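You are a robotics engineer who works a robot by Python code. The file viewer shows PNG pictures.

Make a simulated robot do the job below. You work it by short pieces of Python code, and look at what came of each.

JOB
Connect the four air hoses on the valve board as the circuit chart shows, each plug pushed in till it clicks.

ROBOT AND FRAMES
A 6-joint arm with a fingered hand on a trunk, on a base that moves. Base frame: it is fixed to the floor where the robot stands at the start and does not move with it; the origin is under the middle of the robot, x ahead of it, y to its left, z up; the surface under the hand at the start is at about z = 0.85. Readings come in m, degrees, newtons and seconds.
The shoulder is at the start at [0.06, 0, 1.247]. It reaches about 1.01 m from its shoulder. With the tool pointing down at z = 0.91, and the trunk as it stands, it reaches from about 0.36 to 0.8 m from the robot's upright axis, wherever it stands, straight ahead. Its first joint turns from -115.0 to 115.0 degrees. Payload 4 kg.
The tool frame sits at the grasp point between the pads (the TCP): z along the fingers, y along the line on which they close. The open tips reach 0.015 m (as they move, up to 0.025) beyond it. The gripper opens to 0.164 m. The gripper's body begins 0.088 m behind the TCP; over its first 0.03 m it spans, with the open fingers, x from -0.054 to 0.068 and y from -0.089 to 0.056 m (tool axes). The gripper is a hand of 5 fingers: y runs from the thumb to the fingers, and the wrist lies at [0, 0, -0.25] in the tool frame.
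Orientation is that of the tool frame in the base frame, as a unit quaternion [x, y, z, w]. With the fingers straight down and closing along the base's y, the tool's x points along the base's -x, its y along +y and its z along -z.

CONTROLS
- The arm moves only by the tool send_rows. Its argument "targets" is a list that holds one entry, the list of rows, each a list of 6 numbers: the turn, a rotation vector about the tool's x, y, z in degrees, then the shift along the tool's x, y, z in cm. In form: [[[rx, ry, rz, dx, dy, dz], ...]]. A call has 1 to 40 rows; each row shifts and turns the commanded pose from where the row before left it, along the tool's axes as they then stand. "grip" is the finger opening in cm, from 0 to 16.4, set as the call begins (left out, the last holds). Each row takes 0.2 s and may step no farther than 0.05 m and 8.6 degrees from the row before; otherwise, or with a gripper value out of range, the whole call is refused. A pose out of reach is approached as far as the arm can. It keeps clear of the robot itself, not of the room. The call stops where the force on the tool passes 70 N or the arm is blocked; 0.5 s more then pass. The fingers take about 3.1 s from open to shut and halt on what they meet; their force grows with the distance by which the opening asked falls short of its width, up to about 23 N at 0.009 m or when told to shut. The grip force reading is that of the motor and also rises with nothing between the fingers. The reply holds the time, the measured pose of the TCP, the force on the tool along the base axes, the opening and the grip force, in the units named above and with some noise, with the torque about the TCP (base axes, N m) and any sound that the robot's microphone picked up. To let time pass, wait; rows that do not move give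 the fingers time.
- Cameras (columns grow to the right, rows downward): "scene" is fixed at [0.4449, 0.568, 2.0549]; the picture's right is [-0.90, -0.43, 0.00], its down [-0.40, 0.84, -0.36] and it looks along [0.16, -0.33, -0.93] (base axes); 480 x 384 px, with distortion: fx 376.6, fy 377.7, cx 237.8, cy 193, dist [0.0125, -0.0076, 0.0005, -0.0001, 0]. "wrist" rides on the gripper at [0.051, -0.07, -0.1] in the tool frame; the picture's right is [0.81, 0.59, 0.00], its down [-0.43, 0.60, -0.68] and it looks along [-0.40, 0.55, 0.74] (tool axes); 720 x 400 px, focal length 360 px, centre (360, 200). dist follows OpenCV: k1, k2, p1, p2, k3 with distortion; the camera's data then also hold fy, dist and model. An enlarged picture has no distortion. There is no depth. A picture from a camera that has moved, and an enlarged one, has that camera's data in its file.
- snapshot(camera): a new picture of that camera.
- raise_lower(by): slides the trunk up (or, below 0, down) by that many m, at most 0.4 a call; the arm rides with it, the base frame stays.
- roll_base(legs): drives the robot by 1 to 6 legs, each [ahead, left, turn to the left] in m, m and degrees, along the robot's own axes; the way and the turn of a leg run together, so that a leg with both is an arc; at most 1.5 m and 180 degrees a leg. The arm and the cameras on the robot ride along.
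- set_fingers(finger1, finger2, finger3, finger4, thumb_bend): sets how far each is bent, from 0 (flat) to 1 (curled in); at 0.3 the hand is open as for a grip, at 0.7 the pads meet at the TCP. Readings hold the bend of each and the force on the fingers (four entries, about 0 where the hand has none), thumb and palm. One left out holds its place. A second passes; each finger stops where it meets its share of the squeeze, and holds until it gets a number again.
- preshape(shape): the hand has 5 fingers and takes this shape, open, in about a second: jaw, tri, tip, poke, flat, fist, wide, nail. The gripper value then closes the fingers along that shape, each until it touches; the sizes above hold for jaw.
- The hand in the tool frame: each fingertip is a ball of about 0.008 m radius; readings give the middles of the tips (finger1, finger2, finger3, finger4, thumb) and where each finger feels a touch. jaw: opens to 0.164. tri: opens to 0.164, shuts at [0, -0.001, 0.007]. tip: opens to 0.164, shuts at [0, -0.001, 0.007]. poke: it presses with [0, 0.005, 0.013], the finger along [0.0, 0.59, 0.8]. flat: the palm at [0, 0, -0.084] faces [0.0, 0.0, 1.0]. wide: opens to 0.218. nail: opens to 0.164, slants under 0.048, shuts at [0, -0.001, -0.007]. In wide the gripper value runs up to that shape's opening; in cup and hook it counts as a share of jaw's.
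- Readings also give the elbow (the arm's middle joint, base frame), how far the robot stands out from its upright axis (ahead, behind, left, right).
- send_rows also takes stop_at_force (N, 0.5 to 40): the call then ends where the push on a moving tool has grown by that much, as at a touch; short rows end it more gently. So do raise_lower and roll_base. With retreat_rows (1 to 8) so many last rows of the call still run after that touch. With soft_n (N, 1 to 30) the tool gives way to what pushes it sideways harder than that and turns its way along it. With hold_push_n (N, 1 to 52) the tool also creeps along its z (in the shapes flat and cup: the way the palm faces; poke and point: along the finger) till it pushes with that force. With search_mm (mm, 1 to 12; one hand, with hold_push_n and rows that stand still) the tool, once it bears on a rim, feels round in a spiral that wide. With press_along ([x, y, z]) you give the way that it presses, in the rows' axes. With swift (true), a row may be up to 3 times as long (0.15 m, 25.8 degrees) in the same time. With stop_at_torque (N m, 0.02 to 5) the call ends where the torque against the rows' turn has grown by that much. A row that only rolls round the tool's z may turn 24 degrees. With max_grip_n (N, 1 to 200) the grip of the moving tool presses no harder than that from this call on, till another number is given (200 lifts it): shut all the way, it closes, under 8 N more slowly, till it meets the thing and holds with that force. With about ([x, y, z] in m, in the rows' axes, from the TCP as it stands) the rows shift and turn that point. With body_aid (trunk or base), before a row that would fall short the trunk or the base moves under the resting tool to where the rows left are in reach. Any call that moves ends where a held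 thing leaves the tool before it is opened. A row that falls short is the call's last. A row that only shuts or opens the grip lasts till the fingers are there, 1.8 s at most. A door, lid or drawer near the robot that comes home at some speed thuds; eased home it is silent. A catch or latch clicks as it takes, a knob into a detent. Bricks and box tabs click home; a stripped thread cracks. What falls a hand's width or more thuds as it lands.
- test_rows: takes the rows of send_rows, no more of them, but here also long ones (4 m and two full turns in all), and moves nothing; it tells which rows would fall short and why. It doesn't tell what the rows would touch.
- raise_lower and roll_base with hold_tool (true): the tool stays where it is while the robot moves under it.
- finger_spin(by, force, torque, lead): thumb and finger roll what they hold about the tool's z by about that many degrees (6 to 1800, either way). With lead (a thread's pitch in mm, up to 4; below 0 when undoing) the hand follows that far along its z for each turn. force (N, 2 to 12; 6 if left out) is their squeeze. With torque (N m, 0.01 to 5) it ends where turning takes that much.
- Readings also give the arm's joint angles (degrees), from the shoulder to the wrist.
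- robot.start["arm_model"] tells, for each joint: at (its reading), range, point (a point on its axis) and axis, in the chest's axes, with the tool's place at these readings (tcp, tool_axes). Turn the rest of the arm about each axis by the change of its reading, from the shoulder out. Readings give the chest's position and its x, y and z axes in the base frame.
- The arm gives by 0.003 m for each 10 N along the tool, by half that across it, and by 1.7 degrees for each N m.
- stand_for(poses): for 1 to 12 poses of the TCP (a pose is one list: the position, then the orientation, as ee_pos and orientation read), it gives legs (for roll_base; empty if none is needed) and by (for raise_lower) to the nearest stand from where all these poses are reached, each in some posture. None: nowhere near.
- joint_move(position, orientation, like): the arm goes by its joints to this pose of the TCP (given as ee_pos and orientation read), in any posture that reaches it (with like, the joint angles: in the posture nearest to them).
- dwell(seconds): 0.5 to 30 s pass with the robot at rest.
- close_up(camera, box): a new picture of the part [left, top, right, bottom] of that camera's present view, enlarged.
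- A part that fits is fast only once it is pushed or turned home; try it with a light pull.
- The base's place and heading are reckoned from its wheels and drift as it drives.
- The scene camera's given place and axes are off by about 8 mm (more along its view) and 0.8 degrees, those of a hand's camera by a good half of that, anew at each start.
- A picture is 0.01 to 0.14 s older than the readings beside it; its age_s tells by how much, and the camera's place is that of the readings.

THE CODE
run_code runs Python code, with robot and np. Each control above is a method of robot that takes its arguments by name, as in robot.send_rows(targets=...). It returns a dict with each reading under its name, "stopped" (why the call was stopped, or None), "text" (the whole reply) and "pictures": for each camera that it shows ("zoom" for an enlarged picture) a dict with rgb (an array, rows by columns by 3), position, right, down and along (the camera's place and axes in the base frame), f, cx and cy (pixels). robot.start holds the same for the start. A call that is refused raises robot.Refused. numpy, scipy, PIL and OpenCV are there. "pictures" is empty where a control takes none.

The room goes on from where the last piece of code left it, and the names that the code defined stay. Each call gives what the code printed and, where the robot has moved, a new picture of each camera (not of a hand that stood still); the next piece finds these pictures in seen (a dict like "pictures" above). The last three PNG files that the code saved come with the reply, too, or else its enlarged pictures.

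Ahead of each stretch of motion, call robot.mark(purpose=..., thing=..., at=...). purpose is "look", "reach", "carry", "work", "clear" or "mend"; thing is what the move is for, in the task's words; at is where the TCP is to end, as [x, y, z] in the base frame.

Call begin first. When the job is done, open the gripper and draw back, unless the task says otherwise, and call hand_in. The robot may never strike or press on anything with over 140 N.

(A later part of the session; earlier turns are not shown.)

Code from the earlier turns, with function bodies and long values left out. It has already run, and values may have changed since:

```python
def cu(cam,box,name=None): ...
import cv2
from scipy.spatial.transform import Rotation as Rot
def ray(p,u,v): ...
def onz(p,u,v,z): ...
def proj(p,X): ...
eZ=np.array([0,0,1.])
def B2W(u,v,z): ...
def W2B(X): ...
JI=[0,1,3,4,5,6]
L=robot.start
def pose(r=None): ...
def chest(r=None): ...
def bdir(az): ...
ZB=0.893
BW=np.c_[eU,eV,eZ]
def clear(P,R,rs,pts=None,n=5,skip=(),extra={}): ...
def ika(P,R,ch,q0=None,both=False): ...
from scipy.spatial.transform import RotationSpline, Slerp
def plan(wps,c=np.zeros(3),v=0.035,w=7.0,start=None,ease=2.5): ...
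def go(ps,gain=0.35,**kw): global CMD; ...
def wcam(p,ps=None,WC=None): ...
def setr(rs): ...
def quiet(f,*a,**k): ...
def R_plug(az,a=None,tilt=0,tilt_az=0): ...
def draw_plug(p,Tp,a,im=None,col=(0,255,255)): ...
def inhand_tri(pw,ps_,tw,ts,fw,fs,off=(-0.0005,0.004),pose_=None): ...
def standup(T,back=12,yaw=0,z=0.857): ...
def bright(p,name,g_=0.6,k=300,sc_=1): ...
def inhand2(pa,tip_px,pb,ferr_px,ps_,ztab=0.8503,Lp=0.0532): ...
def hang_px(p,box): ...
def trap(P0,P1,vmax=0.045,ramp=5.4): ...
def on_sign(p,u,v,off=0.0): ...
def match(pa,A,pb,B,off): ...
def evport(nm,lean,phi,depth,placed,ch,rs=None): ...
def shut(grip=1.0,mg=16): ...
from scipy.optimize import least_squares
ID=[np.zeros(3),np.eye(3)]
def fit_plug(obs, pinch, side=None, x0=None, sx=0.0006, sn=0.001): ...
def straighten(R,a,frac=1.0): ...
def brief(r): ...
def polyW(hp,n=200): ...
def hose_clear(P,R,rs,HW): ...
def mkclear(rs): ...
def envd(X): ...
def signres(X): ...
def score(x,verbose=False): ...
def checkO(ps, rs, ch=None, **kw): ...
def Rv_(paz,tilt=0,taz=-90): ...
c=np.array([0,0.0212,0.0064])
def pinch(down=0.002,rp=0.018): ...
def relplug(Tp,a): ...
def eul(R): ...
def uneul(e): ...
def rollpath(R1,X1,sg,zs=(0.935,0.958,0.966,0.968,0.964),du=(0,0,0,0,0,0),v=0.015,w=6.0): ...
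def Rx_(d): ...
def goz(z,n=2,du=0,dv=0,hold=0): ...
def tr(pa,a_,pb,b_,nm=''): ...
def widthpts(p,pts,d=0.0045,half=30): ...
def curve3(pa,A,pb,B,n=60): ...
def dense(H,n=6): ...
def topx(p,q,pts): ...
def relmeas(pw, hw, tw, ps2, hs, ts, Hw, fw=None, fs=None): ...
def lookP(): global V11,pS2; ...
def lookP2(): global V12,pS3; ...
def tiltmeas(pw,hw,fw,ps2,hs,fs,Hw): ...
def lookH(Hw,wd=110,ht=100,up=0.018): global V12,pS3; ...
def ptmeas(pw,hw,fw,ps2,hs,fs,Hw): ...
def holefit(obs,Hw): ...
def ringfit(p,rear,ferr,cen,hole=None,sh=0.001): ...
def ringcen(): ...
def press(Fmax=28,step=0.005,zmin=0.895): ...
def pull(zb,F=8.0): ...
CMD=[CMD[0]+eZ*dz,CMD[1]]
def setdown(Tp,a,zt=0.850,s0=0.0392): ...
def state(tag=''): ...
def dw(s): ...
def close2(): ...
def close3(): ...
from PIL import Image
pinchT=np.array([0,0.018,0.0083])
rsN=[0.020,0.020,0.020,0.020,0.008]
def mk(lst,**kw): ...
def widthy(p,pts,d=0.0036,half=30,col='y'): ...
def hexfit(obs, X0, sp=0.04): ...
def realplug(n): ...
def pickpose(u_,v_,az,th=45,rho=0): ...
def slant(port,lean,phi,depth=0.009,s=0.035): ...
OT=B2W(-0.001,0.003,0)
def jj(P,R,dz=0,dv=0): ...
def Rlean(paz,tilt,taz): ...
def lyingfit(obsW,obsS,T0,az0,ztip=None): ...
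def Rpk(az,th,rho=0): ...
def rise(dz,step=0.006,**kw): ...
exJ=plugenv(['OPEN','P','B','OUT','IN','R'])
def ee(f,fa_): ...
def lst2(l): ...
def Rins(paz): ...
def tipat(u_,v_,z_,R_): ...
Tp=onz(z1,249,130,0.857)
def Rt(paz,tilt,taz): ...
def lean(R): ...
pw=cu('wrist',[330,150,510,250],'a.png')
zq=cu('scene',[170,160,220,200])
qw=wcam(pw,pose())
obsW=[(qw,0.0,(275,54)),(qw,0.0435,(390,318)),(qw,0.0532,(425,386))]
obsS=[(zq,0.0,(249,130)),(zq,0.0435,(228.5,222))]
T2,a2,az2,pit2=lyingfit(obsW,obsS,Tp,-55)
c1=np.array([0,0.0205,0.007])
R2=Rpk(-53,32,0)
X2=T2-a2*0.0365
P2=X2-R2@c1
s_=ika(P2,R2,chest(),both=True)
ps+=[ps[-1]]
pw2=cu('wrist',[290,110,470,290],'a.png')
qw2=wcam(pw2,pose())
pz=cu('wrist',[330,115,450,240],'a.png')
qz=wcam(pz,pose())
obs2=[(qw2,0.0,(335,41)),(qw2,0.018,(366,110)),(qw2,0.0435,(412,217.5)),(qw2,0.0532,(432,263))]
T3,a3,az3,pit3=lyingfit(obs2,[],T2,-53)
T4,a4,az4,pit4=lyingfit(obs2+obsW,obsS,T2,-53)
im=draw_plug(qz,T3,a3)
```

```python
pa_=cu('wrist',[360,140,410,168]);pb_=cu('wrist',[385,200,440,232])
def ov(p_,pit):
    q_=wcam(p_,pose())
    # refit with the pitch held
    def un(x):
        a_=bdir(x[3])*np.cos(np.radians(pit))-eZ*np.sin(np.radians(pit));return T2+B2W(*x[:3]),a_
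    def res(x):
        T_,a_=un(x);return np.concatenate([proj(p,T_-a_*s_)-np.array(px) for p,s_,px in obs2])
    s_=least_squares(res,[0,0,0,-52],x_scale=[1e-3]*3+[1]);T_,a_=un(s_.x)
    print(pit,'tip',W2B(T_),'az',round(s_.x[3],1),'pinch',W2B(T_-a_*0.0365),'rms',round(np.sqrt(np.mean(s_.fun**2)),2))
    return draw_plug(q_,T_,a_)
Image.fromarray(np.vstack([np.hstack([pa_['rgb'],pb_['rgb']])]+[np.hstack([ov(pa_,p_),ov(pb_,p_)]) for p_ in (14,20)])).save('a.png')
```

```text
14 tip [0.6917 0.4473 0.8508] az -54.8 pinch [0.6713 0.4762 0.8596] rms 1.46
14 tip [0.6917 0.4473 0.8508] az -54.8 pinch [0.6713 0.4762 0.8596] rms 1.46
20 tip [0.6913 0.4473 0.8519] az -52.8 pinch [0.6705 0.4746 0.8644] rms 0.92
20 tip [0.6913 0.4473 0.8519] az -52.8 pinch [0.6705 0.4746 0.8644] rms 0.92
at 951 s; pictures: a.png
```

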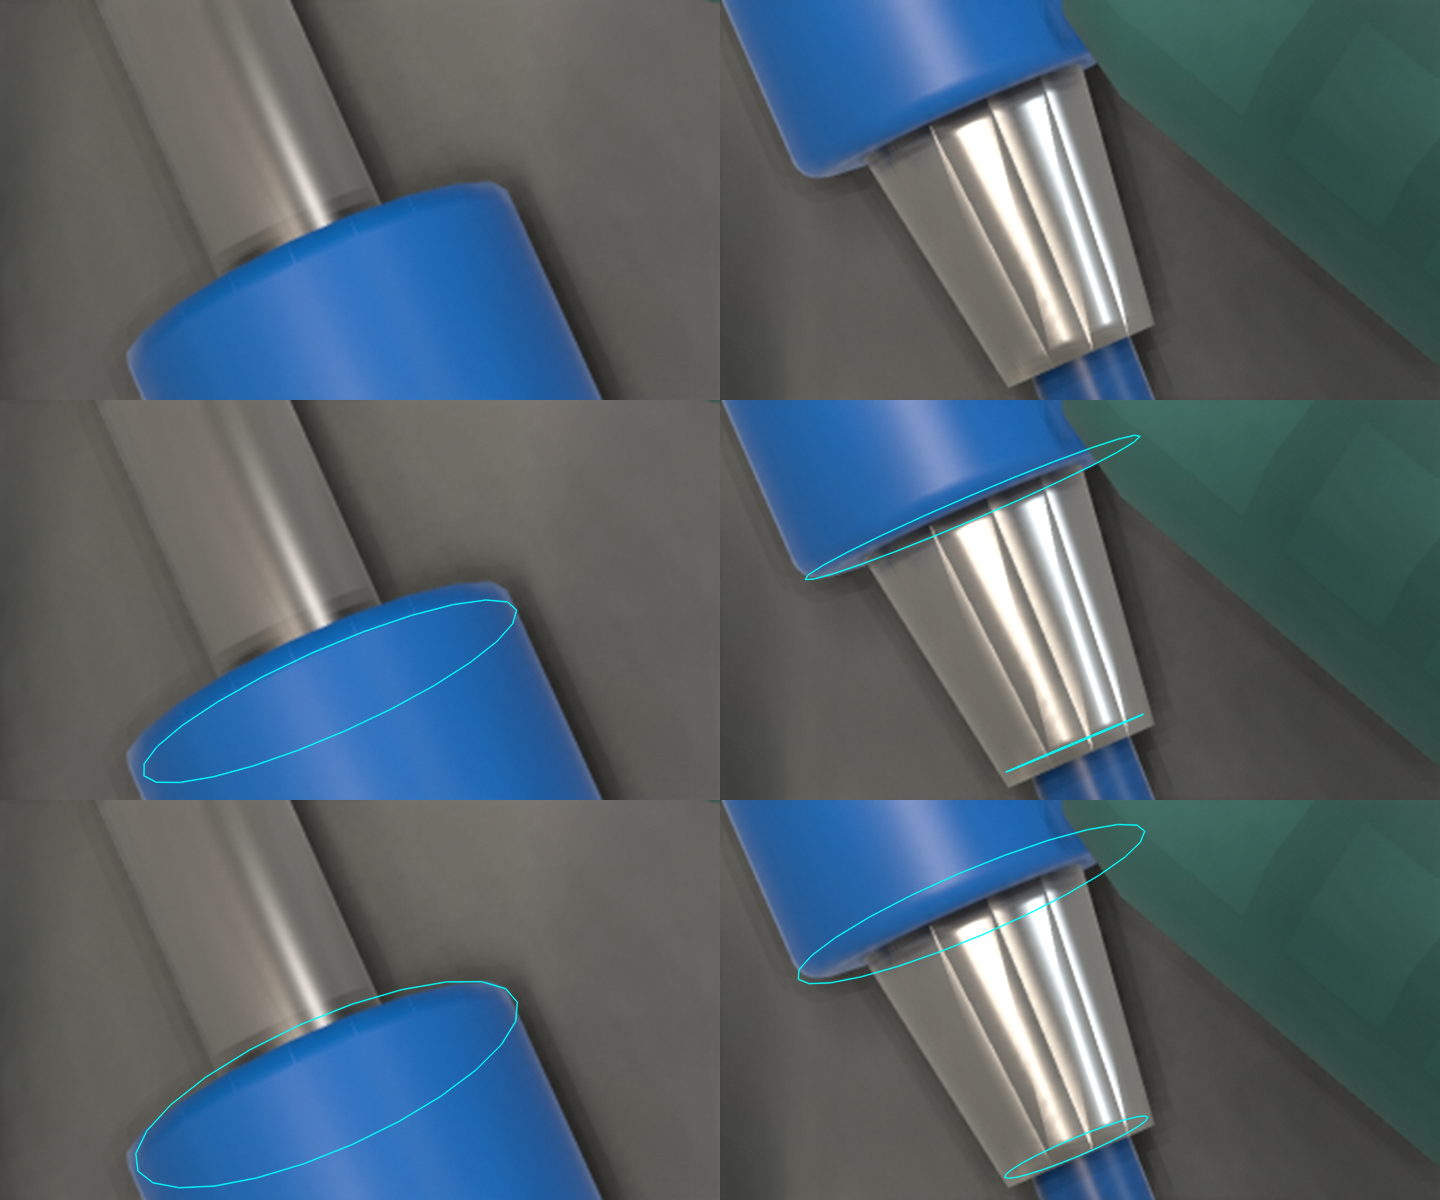

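```python
qa_,qb_=wcam(pa_,pose()),wcam(pb_,pose())
obs3=[(qw2,0.0,(335,41)),(qa_,0.018,(322,275)),(qb_,0.0435,(255,113)),(qb_,0.0532,(361,356))]
def fitpit(obs,pit,zt=0.853):
    def un(x):
        a_=bdir(x[3])*np.cos(np.radians(pit))-eZ*np.sin(np.radians(pit));return T2+B2W(*x[:3]),a_
    def res(x):
        T_,a_=un(x);return np.r_[np.concatenate([(proj(p,T_-a_*s_)-np.array(px))/(p['f']/0.15*0.0003) for p,s_,px in obs]),(T_[2]-zt)/0.001]
    s_=least_squares(res,[0,0,0,-52],x_scale=[1e-3]*3+[1]);T_,a_=un(s_.x)
    print(pit,'tip',W2B(T_),'az',round(s_.x[3],1),'pinch',W2B(T_-a_*0.0365),'res',np.round(s_.fun,1));return T_,a_
T5,a5=fitpit(obs3,15.5)
Pm,Rm=pose();Xc=Pm+Rm@c1
d=(T5-a5*0.037)-Xc;print('move',np.round(d@BW*1000,1),'cmd-meas',np.round((CMD[0]-Pm)@BW*1000,1))
```

```text
15.5 tip [0.6913 0.447  0.8527] az -54.2 pinch [0.6707 0.4755 0.8625] res [-0.6 -1.4  0.6  1.6  0.   0.1 -0.1 -0.3 -0.3]
move [  0.6   2.4 -21.2] cmd-meas [ 0.9  0.2 -1.3]
at 951 s; pictures: none, as the robot has not moved
```

```python
ps=plan([(CMD[0]+B2W(0.0006,0.0022,-0.006),CMD[1]),(CMD[0]+B2W(0.0006,0.0024,-0.0208),CMD[1])],v=0.004,ease=1.5);ps+=[ps[-1]]
r=go(ps,stop_at_force=3.0,max_grip_n=16,gain=0);state()
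pw3=cu('wrist',[290,110,470,290]);qw3=wcam(pw3,pose())
im=draw_plug(qw3,T5,a5)
Pm,Rm=pose()
aT2=Rm.T@a5
im=draw_plug(wcam(pw3,ID),c1+aT2*0.037,aT2,im,col=(255,0,255))
Image.fromarray(cv2.resize(im,None,fx=2,fy=2,interpolation=cv2.INTER_CUBIC)).save('a.png')
print(W2B(Pm+Rm@c1))
```

```text
t 952.5 stopped None B [0.6786 0.4654 0.8788] F [-0.8, -0.5, -0.5] T [0.01, 0.0, -0.04] q [4.7, 51.8, 0.0, 118.6, -94.1, 30.0, -18.0]
  bend [0.59, 0.59, 0.59, 0.59, 0.6] ff [0.1, 0.0, 0.0, 0.1, 0.1, 0.1] gap 0.0426 gf 0.1 {}
  meas-cmd mm [-0.9  0.2  0.3] deg [-0.03  0.13  0.02]
 t 952.5 r [29.4 29.2 30.2 30.  30. ] az [ 35. -36.] sep 34.6 [0.1, 0.0, 0.0, 0.1, 0.1] gf 0.1 z 0.8788 Fz -0.5
[0.6703 0.4763 0.862 ]
at 953 s; pictures: scene, wrist, a.png
```

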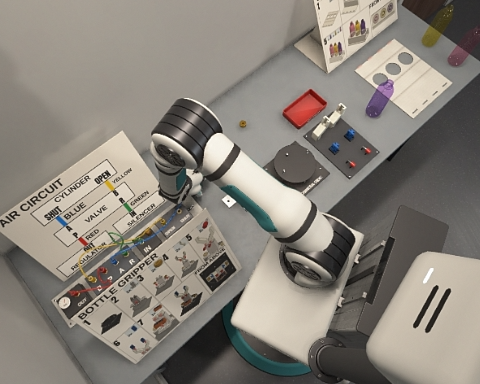

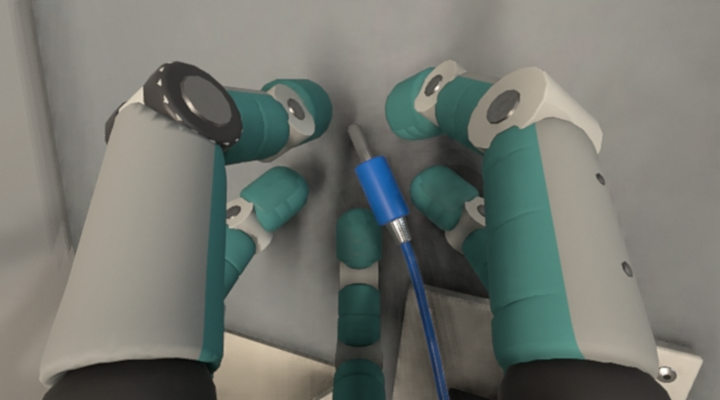

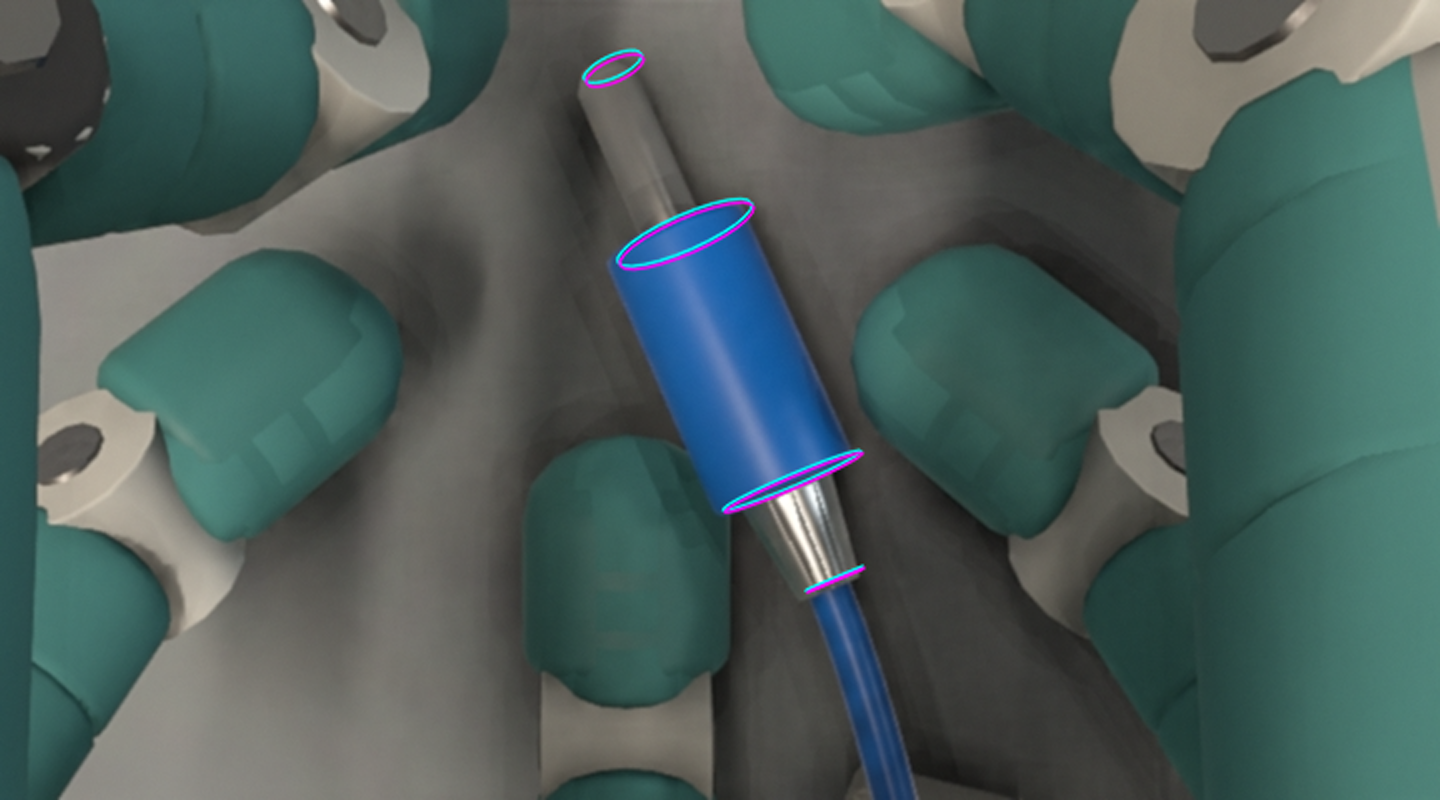

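```python
quiet(go,[tuple(CMD)]*4,gain=0,grip=2.8);state('2.8')
dw(1.5);state()
t=np.array(L['fingertips'])
if np.hypot(*t[4,:2])<0.018: dw(3.0);state()
pw3=cu('wrist',[290,110,470,290],'a.png');print(L['touch'])
```

```text
2.8 t 954.2 r [22.2 23.4 23.5 22.5 22.3] az [ 34. -37.] sep 27.1 [0.0, 1.3, 1.3, 0.0, 0.1] gf 0.1 z 0.879 Fz 0.7
dwell t 955.7 r [22.2 21.6 22.9 22.5 22.3] az [ 38. -39.] sep 27.8 [0.0, 2.3, 2.3, 0.0, 0.1] gf 0.1 z 0.879 Fz 0.4
 t 955.7 r [22.2 21.6 22.9 22.5 22.3] az [ 38. -39.] sep 27.8 [0.0, 2.3, 2.3, 0.0, 0.1] gf 0.1 z 0.879 Fz 0.4
[None, [0.0076, 0.0163, 0.0066], [-0.0064, 0.0176, 0.0048], None, None]
at 956 s; pictures: scene, wrist, a.png
```

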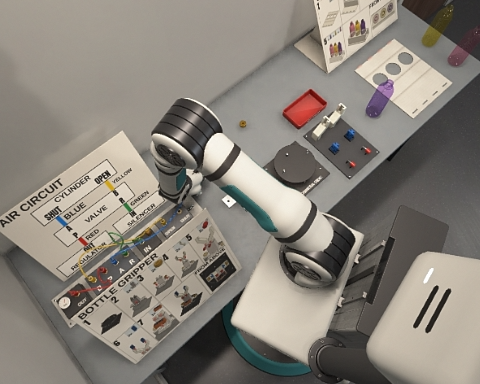

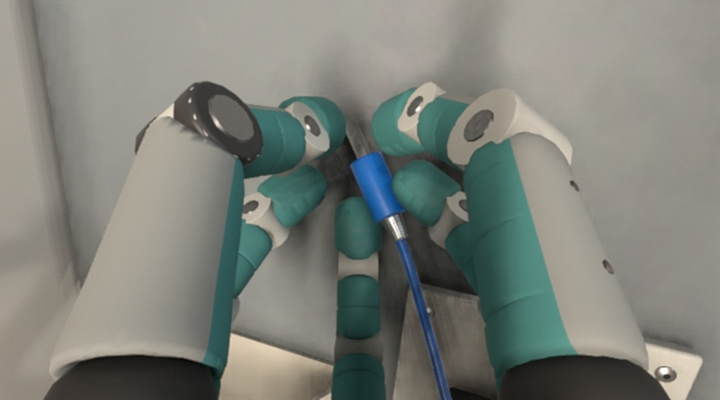

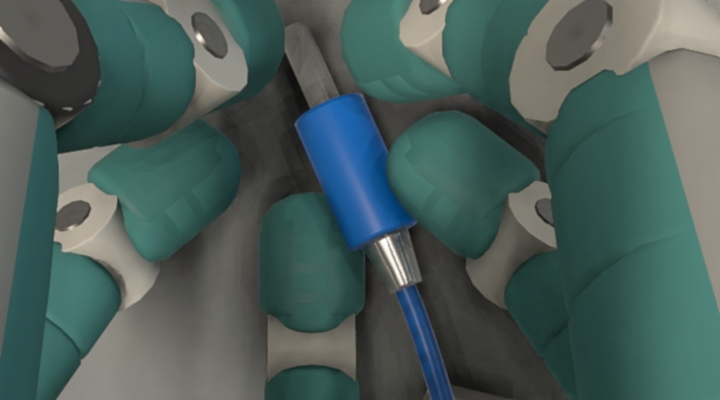

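```python
quiet(go,[tuple(CMD)]*5,gain=0,grip=2.4);state('2.4')
dw(1.0)
if np.hypot(*np.array(L['fingertips'])[4,:2])<0.016: dw(3.0)
state();print(L['touch'],L['fingertips'])
pw3=cu('wrist',[290,110,470,290],'a.png')
```

```text
2.4 t 957.8 r [19.6 22.9 23.2 18.7 20.8] az [ 34. -36.] sep 26.3 [0.0, 1.7, 1.7, 0.0, 0.0] gf 0.0 z 0.879 Fz -0.7
dwell t 958.9 r [19.6 20.9 21.  18.7 20.8] az [ 39. -39.] sep 26.3 [0.0, 3.7, 3.7, 0.0, 0.0] gf 0.1 z 0.879 Fz 0.2
 t 958.9 r [19.6 20.9 21.  18.7 20.8] az [ 39. -39.] sep 26.3 [0.0, 3.7, 3.7, 0.0, 0.0] gf 0.1 z 0.879 Fz 0.2
[None, [0.007, 0.0155, 0.0073], [-0.006, 0.0176, 0.0068], None, None] [[0.0187, -0.0059, 0.006], [0.0131, 0.0163, 0.0067], [-0.0132, 0.0163, 0.0069], [-0.0179, -0.0054, 0.0061], [0.0003, -0.0208, 0.0055]]
at 959 s; pictures: scene, wrist, a.png
```

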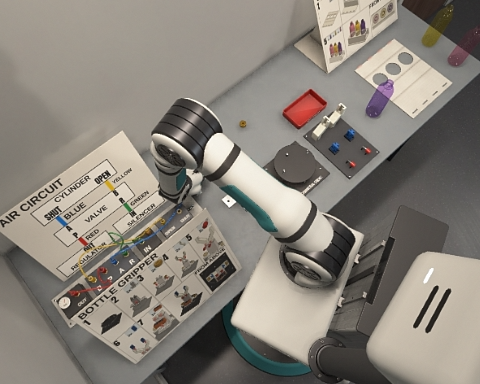

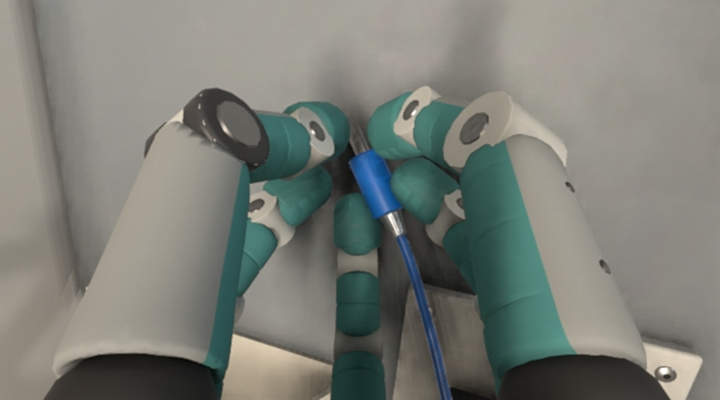

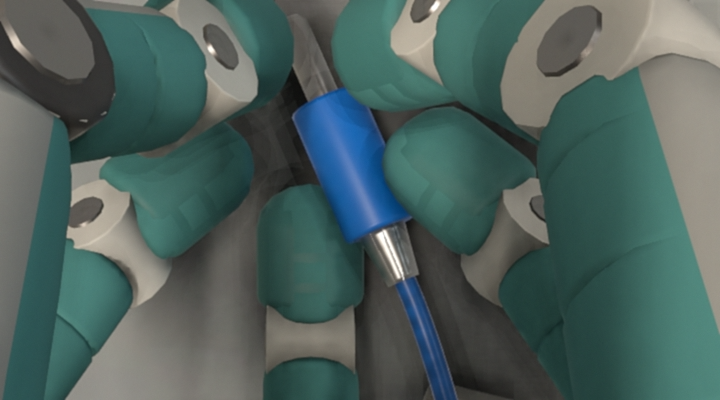

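```python
robot.mark(purpose='carry',thing='last blue plug to cylinder port SHUT',at=B2W(0.615,0.565,0.925).tolist())
r=go([(CMD[0]+eZ*z_,CMD[1]) for z_ in (0.001,0.003,0.005,0.007,0.008,0.008)],gain=0);state()
pzA=cu('wrist',[315,100,435,167],'a.png');pzB=cu('wrist',[335,190,455,257],'b.png')
```

```text
t 960.7 stopped None B [0.6783 0.4642 0.8854] F [0.3, -0.6, -0.1] T [0.03, -0.02, -0.01] q [4.7, 50.5, 0.0, 119.3, -93.1, 30.0, -19.2]
  bend [0.64, 0.64, 0.64, 0.65, 0.64] ff [0.0, 5.8, 5.8, 0.0, 0.1, 0.1] gap 0.0239 gf 0.2 {'touch': [None, [0.0076, 0.0159, 0.007], [-0.0076, 0.0166, 0.0069], None, None]}
  meas-cmd mm [-1.2 -1.  -1.1] deg [-0.03  0.13  0.02]
 t 960.7 r [19.6 20.  21.  18.7 20.1] az [ 37. -39.] sep 25.4 [0.0, 5.8, 5.8, 0.0, 0.1] gf 0.2 z 0.8854 Fz -0.1
at 961 s; pictures: scene, wrist, a.png, b.png
```

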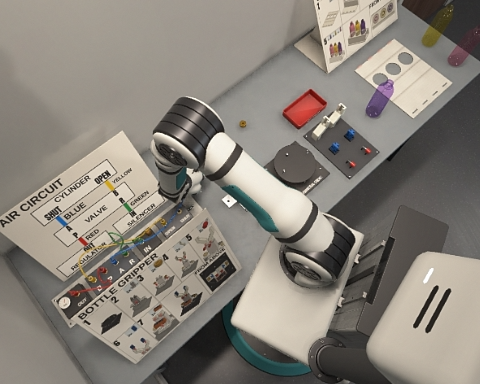

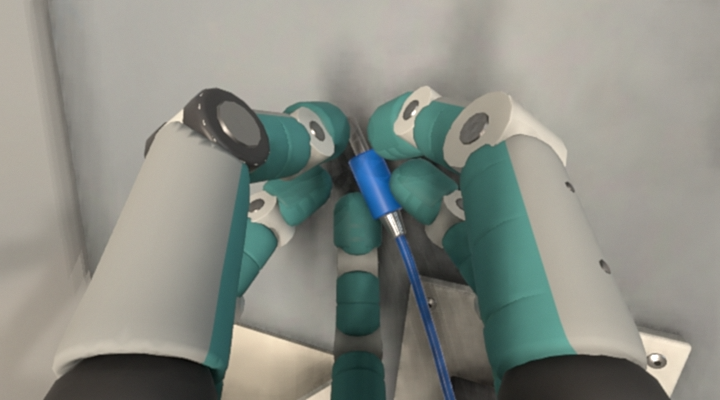

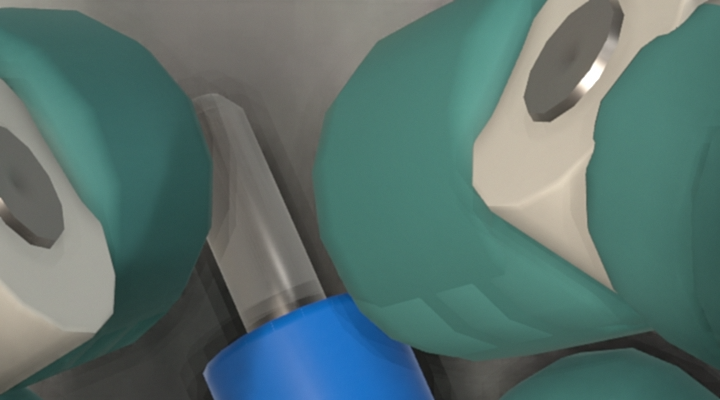

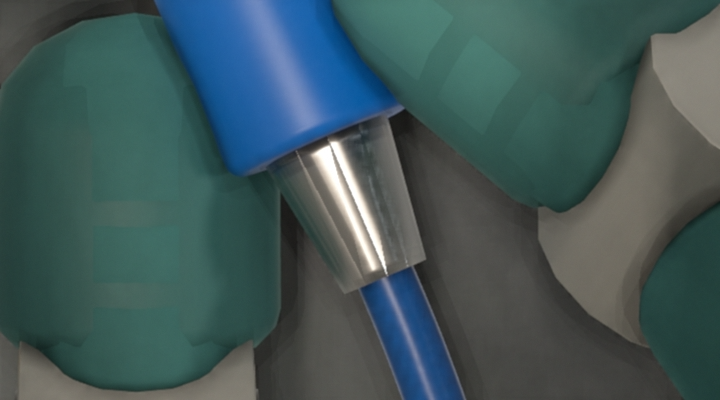

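```python
tipT,aT=fit_plug([(pzA,0.0,np.array([203,124.])),(pzB,0.0435,np.array([322,138.])),(pzB,0.0532,np.array([385,276.]))],np.array([0,0.0165,0.007]),side=-0.0097,x0=np.r_[0,-0.008,0.033,0,-0.9])
Image.fromarray(np.vstack([draw_plug(wcam(p_,ID),tipT,aT) for p_ in (pzA,pzB)])).save('a.png')
chp,chR=chest()
for lean_ in (-45,-54,-60,-66,-75,-85,-95):
    R_=R_plug(lean_+180);P_=B2W(0.6085,0.581,ZB-0.009)-R_@tipT
    s_=ika(P_,R_,chest(),both=True)
    print(lean_,np.round(eul(R_)),[np.round(x[JI]).astype(int).tolist() for x in s_[0]],clear(P_-OT,R_,rsN,s_[1],n=4,extra=exJ))
```

```text
tip [-0.3 -8.5 34.2] a [ 0.0155 -0.6785  0.7345] phi 42.7 res [-0.4 -0.9  1.4  1.4 -0.6 -0.7 -1.5  0.1 -1.4] s 37.0
-45 [133. 137.  89.] [[22, 58, 97, 34, 62, -161], [22, 58, 97, -146, -62, 19]] [(3, 'blocks', 'f5tip'), (21, 'air', 'f4prox'), (39, 'plugOPEN', 'f3tip'), (46, 'table', 'f5tip')]
-54 [124. 137.  89.] [[25, 56, 102, 40, 58, -161], [25, 56, 102, -140, -58, 19]] [(3, 'blocks', 'f5tip'), (23, 'air', 'f4prox'), (41, 'plugOPEN', 'f3tip'), (46, 'table', 'f5tip')]
-60 [118. 137.  89.] [[26, 55, 105, 44, 55, -161], [26, 55, 105, -136, -55, 19]] [(3, 'blocks', 'f5tip'), (26, 'air', 'f4prox'), (42, 'plugOPEN', 'f3tip'), (46, 'table', 'f5tip')]
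-66 [112. 137.  89.] [[27, 54, 108, 49, 53, -161], [27, 54, 108, -131, -53, 19]] [(3, 'blocks', 'f5tip'), (31, 'air', 'f4prox'), (40, 'module', 'cam'), (43, 'plugOPEN', 'f3tip')]
-75 [103. 137.  89.] [[28, 53, 113, 58, 49, -163], [28, 53, 113, -122, -49, 17]] [(3, 'blocks', 'f5tip'), (19, 'module', 'cam'), (40, 'air', 'f4prox'), (45, 'plugOPEN', 'f3tip')]
-85 [ 93. 137.  89.] [[30, 51, 118, 69, 46, -167], [30, 51, 118, -111, -46, 13]] [(3, 'blocks', 'f5tip'), (7, 'module', 'cam'), (46, 'table', 'f5tip'), (47, 'plugOPEN', 'f3tip')]
-95 [ 83. 137.  89.] [[30, 50, 124, 82, 43, -172], [30, 50, 124, -98, -43, 8]] [(3, 'blocks', 'f5tip'), (7, 'module', 'cam'), (46, 'plugOPEN', 'f2tip'), (46, 'table', 'f5tip')]
at 961 s; pictures: a.png
```

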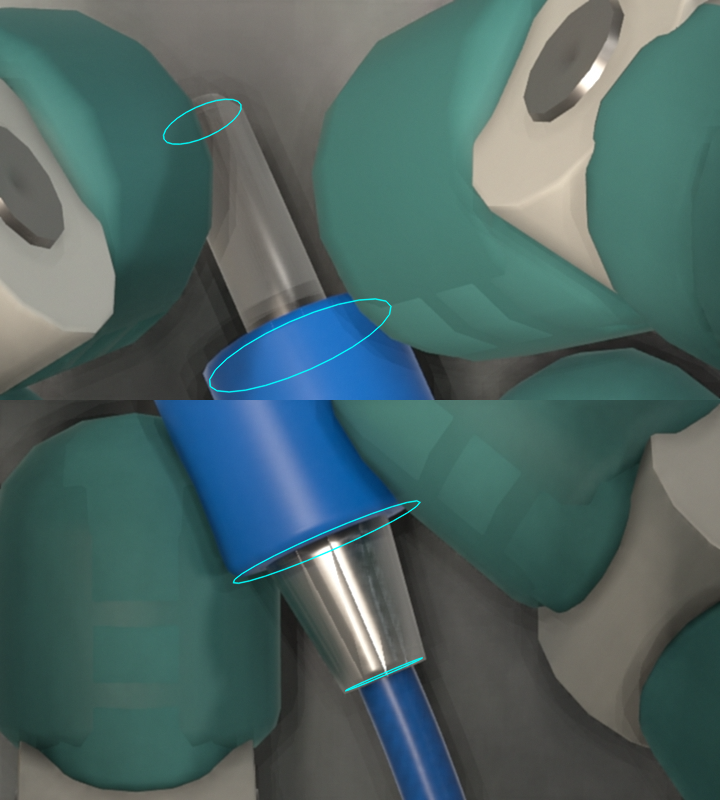

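```python
r=setr([None]*4+[0.007]);state()
pinchT=np.array([0,0.0165,0.007])
RS=R_plug(115);PS=B2W(0.6085,0.5805,ZB+0.012)-RS@tipT
Xs=PS+RS@pinchT;print(W2B(Xs),W2B(CMD[0]+CMD[1]@pinchT))
sl=Slerp([0,1],Rot.from_matrix([CMD[1],RS]))
wp=[(B2W(0.668,0.480,0.900),sl(0.12).as_matrix()),(B2W(0.655,0.505,0.935),sl(0.42).as_matrix()),(B2W(0.630,0.545,0.953),sl(0.75).as_matrix()),(Xs+B2W(0.002,-0.004,0.004),sl(0.97).as_matrix()),(Xs,RS)]
ps=plan(wp,pinchT,v=0.012,w=4.0)
checkO(ps,rsN,extra=exJ)
FA=B2W(0.608,0.8325,0.928)
for p_,r_ in ps:
    tp=p_+r_@tipT;fe=tp-r_@aT*0.0532
    print(W2B(tp),round(np.linalg.norm(fe-FA),3),lean(r_))
```

```text
t 961.6 stopped None B [0.6783 0.4642 0.8855] F [0.0, -0.1, -0.3] T [0.01, -0.05, 0.01] q [4.7, 50.5, 0.0, 119.3, -93.1, 30.0, -19.2]
  bend [0.64, 0.64, 0.64, 0.65, 0.7] ff [0.0, 5.9, 5.9, 0.0, 0.0, 0.0] gap 0.0041 gf 5.4 {'touch': [None, [0.0069, 0.0161, 0.0068], [-0.0072, 0.0168, 0.0075], None, None]}
  r [19.6 20.  21.  18.7  7.9] az [ 108.   37.  -39. -107. -176.] z [6.  7.  6.9 6.1 7.5]
 t 961.6 r [19.6 20.  21.  18.7  7.9] az [ 37. -39.] sep 25.4 [0.0, 5.9, 5.9, 0.0, 0.0] gf 5.4 z 0.8855 Fz -0.3
[0.6077 0.5801 0.942 ] [0.6733 0.4734 0.8718]
21 rows; qmin [   5.   38.  109.  -93.   16. -160.] qmax [ 27.  51. 121.  48.  54. -19.] maxstep [ 2.  3.  1. 16.  4. 16.] end [  27.   51.  109.   48.   54. -160.] 
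    [(17, 'table', 'f2tip', 0), (24, 'blocks', 'f5tip', 20), (37, 'air', 'f3prox', 0), (51, 'plugOPEN', 'f3tip', 20), (56, 'bsign', 'wrist', 0)]
[0.6942 0.4459 0.8653] 0.353 (np.float64(30.9), np.float64(127.0))
[0.6922 0.4479 0.8727] 0.35 (np.float64(28.3), np.float64(127.2))
[0.6892 0.4515 0.8822] 0.346 (np.float64(24.4), np.float64(127.7))
[0.6863 0.4557 0.8885] 0.342 (np.float64(20.5), np.float64(128.4))
[0.6834 0.4604 0.8938] 0.338 (np.float64(16.6), np.float64(129.8))
[0.6803 0.4657 0.8984] 0.334 (np.float64(12.8), np.float64(132.1))
[0.6771 0.4714 0.9023] 0.33 (np.float64(8.9), np.float64(136.7))
[0.6736 0.4775 0.9055] 0.326 (np.float64(5.3), np.float64(148.3))
[0.6698 0.484  0.908 ] 0.321 (np.float64(2.6), np.float64(-166.0))
[0.6655 0.491  0.9104] 0.316 (np.float64(4.1), np.float64(-97.6))
[0.6607 0.4986 0.9128] 0.311 (np.float64(7.6), np.float64(-79.6))
[0.6555 0.5067 0.9151] 0.306 (np.float64(11.4), np.float64(-73.4))
[0.65   0.5151 0.9169] 0.3 (np.float64(15.2), np.float64(-70.5))
[0.6444 0.5238 0.918 ] 0.294 (np.float64(19.1), np.float64(-68.9))
[0.6386 0.5327 0.9182] 0.288 (np.float64(23.0), np.float64(-68.0))
[0.6327 0.5418 0.9172] 0.282 (np.float64(26.9), np.float64(-67.4))
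[0.6262 0.5514 0.9156] 0.275 (np.float64(30.9), np.float64(-67.0))
[0.6197 0.5611 0.9133] 0.268 (np.float64(34.8), np.float64(-66.9))
[0.6137 0.5709 0.9105] 0.261 (np.float64(38.7), np.float64(-66.8))
[0.61   0.5777 0.9075] 0.256 (np.float64(41.5), np.float64(-66.8))
[0.6085 0.5805 0.905 ] 0.254 (np.float64(42.7), np.float64(-66.8))
at 962 s; pictures: scene, wrist
```

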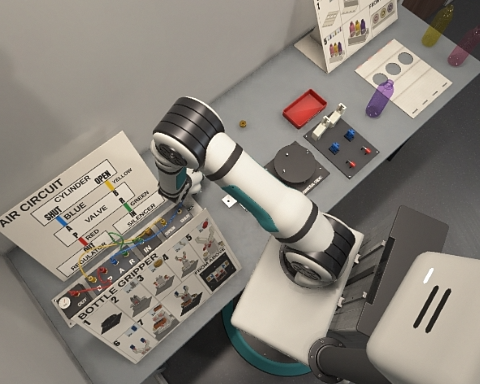

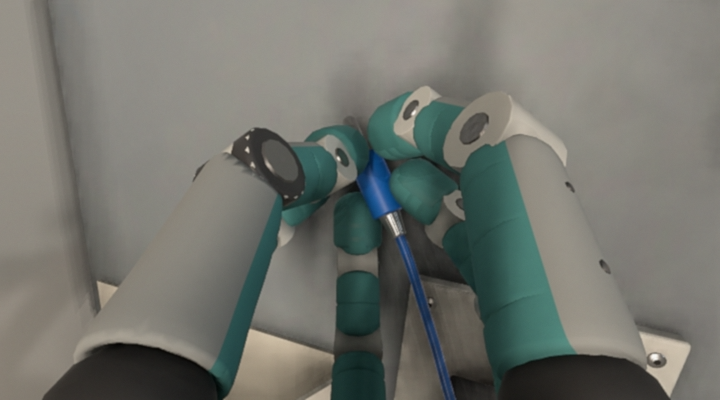

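```python
ps=plan(wp,pinchT,v=0.012,w=3.2);ps+=[ps[-1]]
r=go(ps);state()
pzA=cu('wrist',[300,70,444,150],'a.png');pzB=cu('wrist',[335,190,455,257],'b.png')
zs=cu('scene',[168,198,198,222]);Image.fromarray(cv2.resize(zs['rgb'],None,fx=2,fy=2,interpolation=cv2.INTER_CUBIC)).save('c.png')
```

```text
t 967.9 stopped None B [0.6135 0.5647 0.9353] F [0.2, -0.9, -0.3] T [-0.03, 0.02, -0.03] q [26.8, 51.0, 0.0, 109.4, 47.7, 54.0, -159.9]
  bend [0.64, 0.64, 0.64, 0.65, 0.7] ff [0.0, 5.8, 5.9, 0.0, 0.0, 0.0] gap 0.0041 gf 5.8 {'touch': [None, [0.0066, 0.0165, 0.0066], [-0.0068, 0.0156, 0.0074], None, None]}
  meas-cmd mm [-1.2 -0.  -0.6] deg [-0.29 -0.07 -0.04]
 t 967.9 r [19.6 20.  21.  18.7  7.9] az [ 37. -39.] sep 25.4 [0.0, 5.8, 5.9, 0.0, 0.0] gf 5.8 z 0.9353 Fz -0.3
at 968 s; pictures: scene, wrist, a.png, b.png, c.png
```

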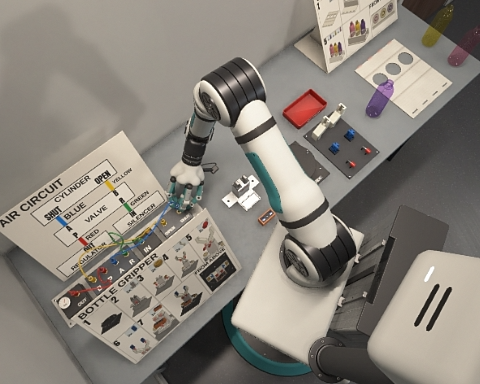

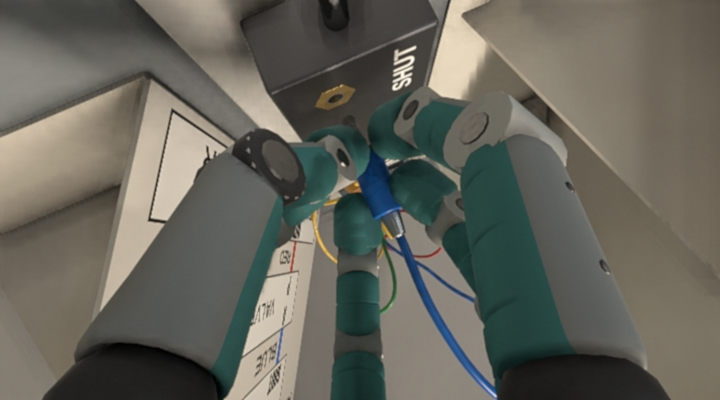

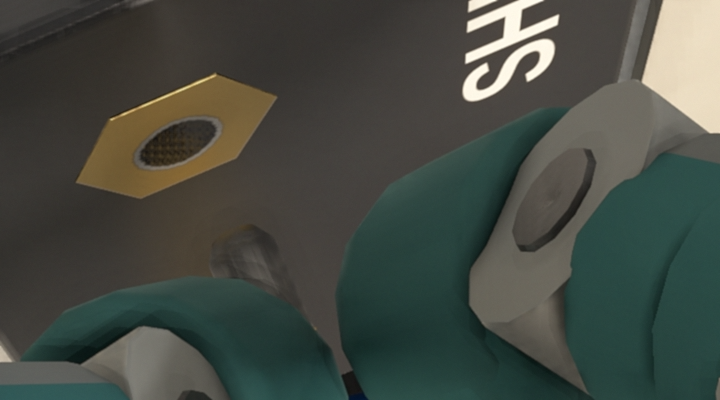

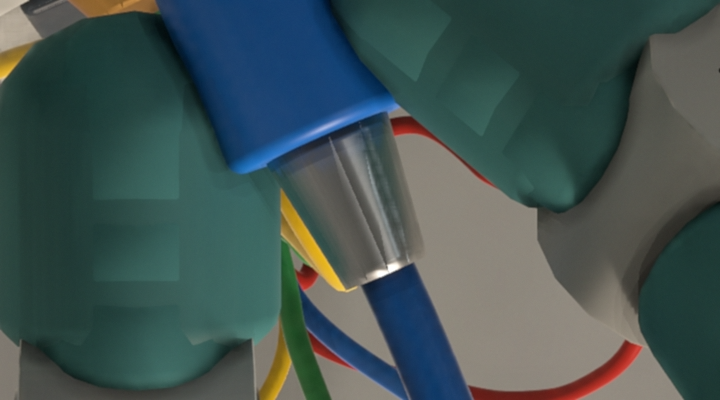

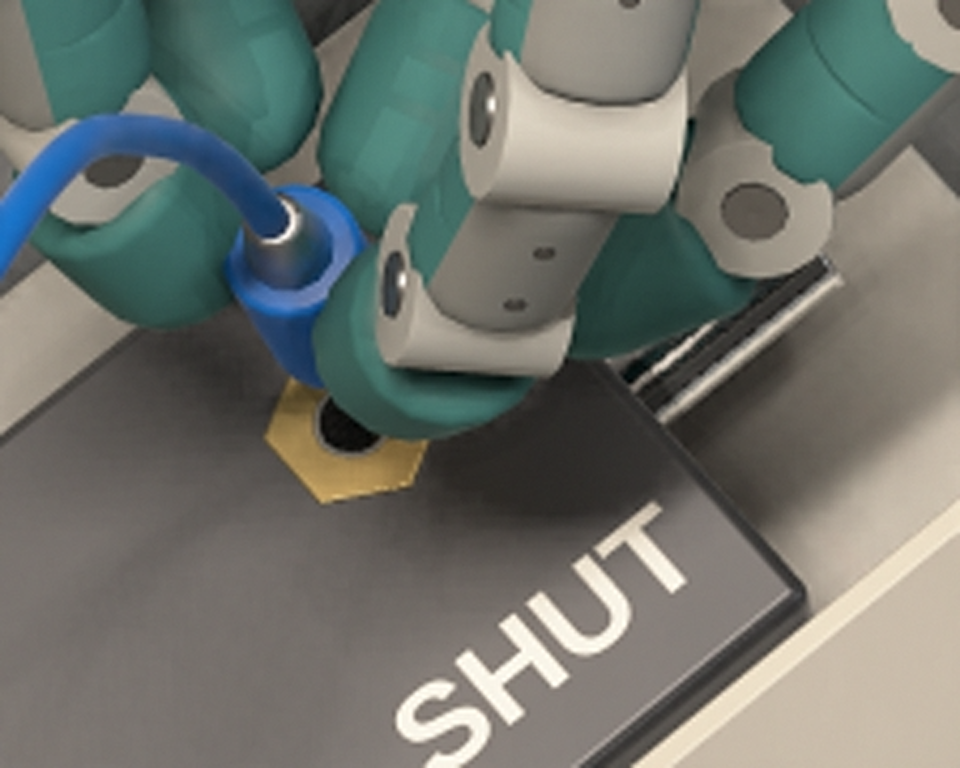

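```python
Pm,Rm=pose();q=wcam(pzA,(Pm,Rm));tip=Pm+Rm@tipT
print('tip px',proj(q,tip),W2B(tip),'axis',np.round(Rm@aT@BW,3))
for dz in (-0.001,0,0.001): print(dz,np.round((onz(q,178,143,ZB+dz)-tip)@BW*1000,1))
cor=np.array([(215,73),(278,97),(237,158),(141,198),(76,182),(108,119)],float)
X=np.array([onz(q,*c_,ZB) for c_ in cor]);print(np.round(np.linalg.norm(X-X.mean(0),axis=1)*1000,2),np.round((X.mean(0)-tip)@BW*1000,1))
hs=onz(zs,352/2,421/2,ZB)
for hh in (0.011,0.012,0.013):
    fe=onz(zs,275/2,218/2,ZB+hh+0.0532);re=onz(zs,297/2,250/2,ZB+hh+0.0435)
    print(hh,'hole-ferr',np.round((hs-fe)@BW*1000,1),'hole-rear',np.round((hs-re)@BW*1000,1))
print('ray',np.round(ray(q,178,143)[1]@BW,3),np.round(ray(zs,176,210)[1]@BW,3))
```

```text
tip px [242.661  251.7908] [0.6074 0.5803 0.9043] axis [ 0.001 -0.005 -1.   ]
-0.001 [  1.3   2.  -12.3]
0 [  1.4  -0.1 -11.3]
0.001 [  1.5  -2.2 -10.3]
[9.48 9.45 9.49 9.31 9.34 9.51] [  1.4  -0.9 -11.3]
0.011 hole-ferr [  1.7   0.9 -64.2] hole-rear [  2.1   1.5 -54.5]
0.012 hole-ferr [  2.1   0.8 -65.2] hole-rear [  2.5   1.4 -55.5]
0.013 hole-ferr [  2.5   0.7 -66.2] hole-rear [  2.9   1.3 -56.5]
ray [-0.048  0.902 -0.43 ] [ 0.337 -0.095 -0.937]
at 968 s; pictures: none, as the robot has not moved
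```

```python
r=goz(CMD[0][2]-0.007,n=4,du=0.0011,dv=0.0007,hold=1)
pzA=cu('wrist',[300,70,444,150],'a.png')
zs=cu('scene',[168,198,198,222]);Image.fromarray(cv2.resize(zs['rgb'],None,fx=2,fy=2,interpolation=cv2.INTER_CUBIC)).save('c.png')
```

```text
t 969.0 z 0.9277 cmd 0.9287 F [-0.1, -0.1, 0.9] heard None None
at 969 s; pictures: scene, wrist, a.png, c.png
```

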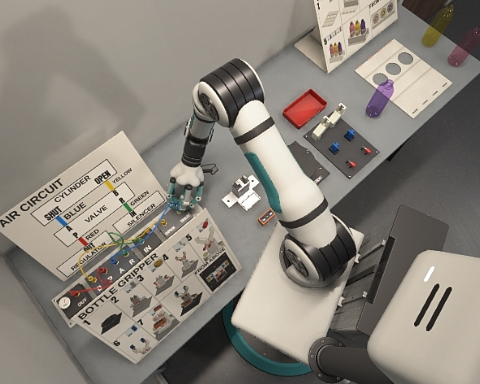

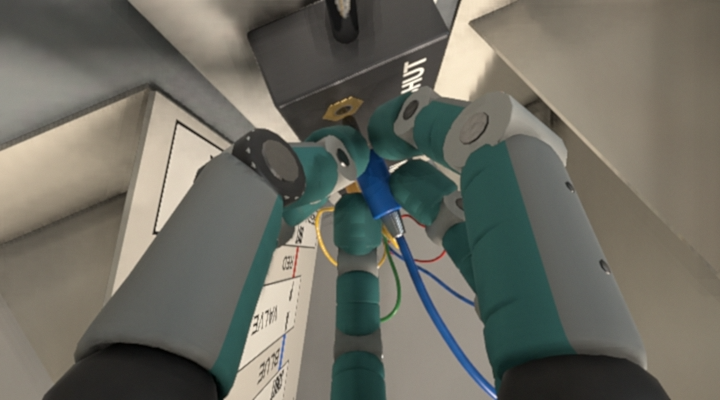

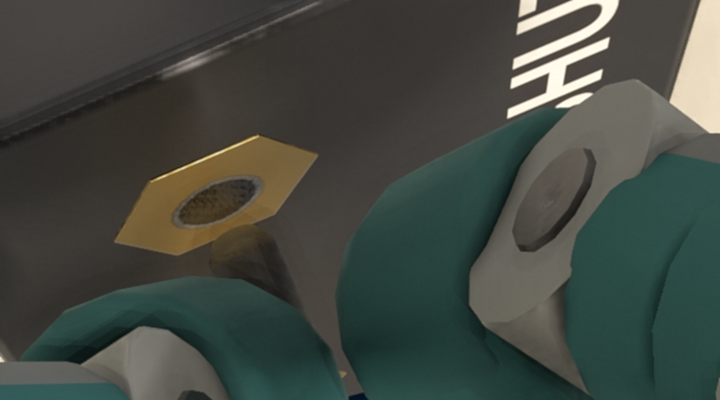

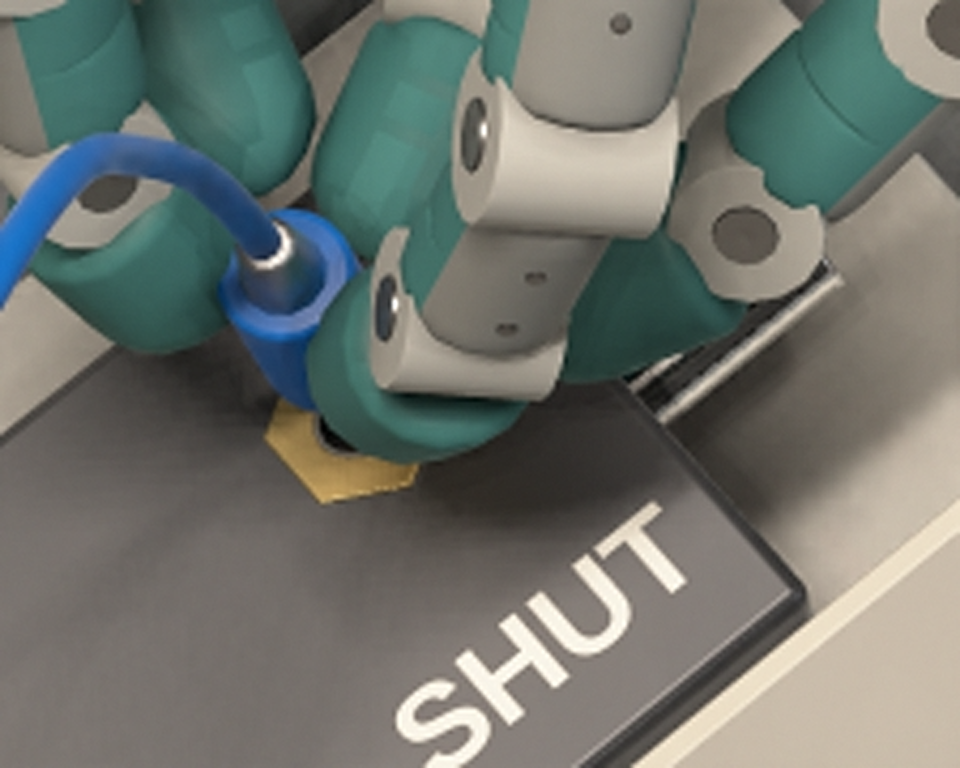

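```python
Pm,Rm=pose();q=wcam(pzA,(Pm,Rm));tip=Pm+Rm@tipT
print('tip px',proj(q,tip),W2B(tip),'axis',np.round(Rm@aT@BW,3))
for dz in (-0.002,-0.001,0,0.001): print(dz,np.round((onz(q,218,202,ZB+dz)-tip)@BW*1000,1))
for hh in (0.003,0.004,0.005,0.006):
    fe=onz(zs,266/2,243/2,ZB+hh+0.0532);re=onz(zs,289/2,274/2,ZB+hh+0.0435)
    print(hh,'hole-ferr',np.round((hs-fe)@BW*1000,1),'hole-rear',np.round((hs-re)@BW*1000,1))
```

```text
tip px [242.661  251.7908] [0.6097 0.582  0.8967] axis [ 0.001 -0.005 -1.   ]
-0.002 [ 0.1  1.6 -5.7]
-0.001 [ 0.3 -0.7 -4.7]
0 [ 0.4 -3.  -3.7]
0.001 [ 0.6 -5.3 -2.7]
0.003 hole-ferr [  0.2  -0.5 -56.2] hole-rear [  0.6   0.2 -46.5]
0.004 hole-ferr [  0.5  -0.6 -57.2] hole-rear [  0.9   0.1 -47.5]
0.005 hole-ferr [  0.9  -0.7 -58.2] hole-rear [  1.3   0.  -48.5]
0.006 hole-ferr [  1.3  -0.8 -59.2] hole-rear [  1.7  -0.1 -49.5]
at 969 s; pictures: none, as the robot has not moved
```

```python
P0=CMD[0]+B2W(0.0004,-0.0003,0);zs0=pose()[0][2]
ps=[(P0-eZ*0.0012*(i+1),CMD[1]) for i in range(12)]
r=go(ps,gain=0,stop_at_force=2.6);brief(r);state();print('went',round((zs0-pose()[0][2])*1000,1))
pzA=cu('wrist',[300,70,444,150],'a.png');pzB=cu('wrist',[335,190,455,257],'b.png')
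zs=cu('scene',[168,198,198,222]);Image.fromarray(cv2.resize(zs['rgb'],None,fx=2,fy=2,interpolation=cv2.INTER_CUBIC)).save('c.png')
```

```text
t 970.9 stopped stopped in row 7: the force on the tool changed by as much as was asked; the commanded pose now lies on the row's line, as far along as the tool got B [0.6144 0.5661 0.9225] F [-0.1, -0.4, 0.7] T [-0.01, 0.03, 0.0] q [26.7, 52.8, 0.0, 108.3, 48.2, 53.5, -160.6]
  bend [0.64, 0.64, 0.64, 0.65, 0.7] ff [0.0, 6.2, 6.1, 0.0, 0.1, 0.1] gap 0.0041 gf 5.7 {'touch': [None, [0.0069, 0.0161, 0.0068], [-0.0067, 0.0174, 0.0074], None, None]}
  meas-cmd mm [-1.4  1.   0. ] deg [-0.19 -0.04 -0.03]
  t 970.9 z 0.9225 cmd 0.9225 F [-0.1, -0.4, 0.7] heard None stopped in row 7: the force on the tool changed by as much as was asked; the commanded pose now lies on the row's line, as far along as the tool got
 t 970.9 r [19.6 21.1 21.  18.7  7.9] az [ 35. -39.] sep 25.2 [0.0, 6.2, 6.1, 0.0, 0.1] gf 5.7 z 0.9225 Fz 0.7
went 5.2
at 971 s; pictures: scene, wrist, a.png, b.png, c.png
```

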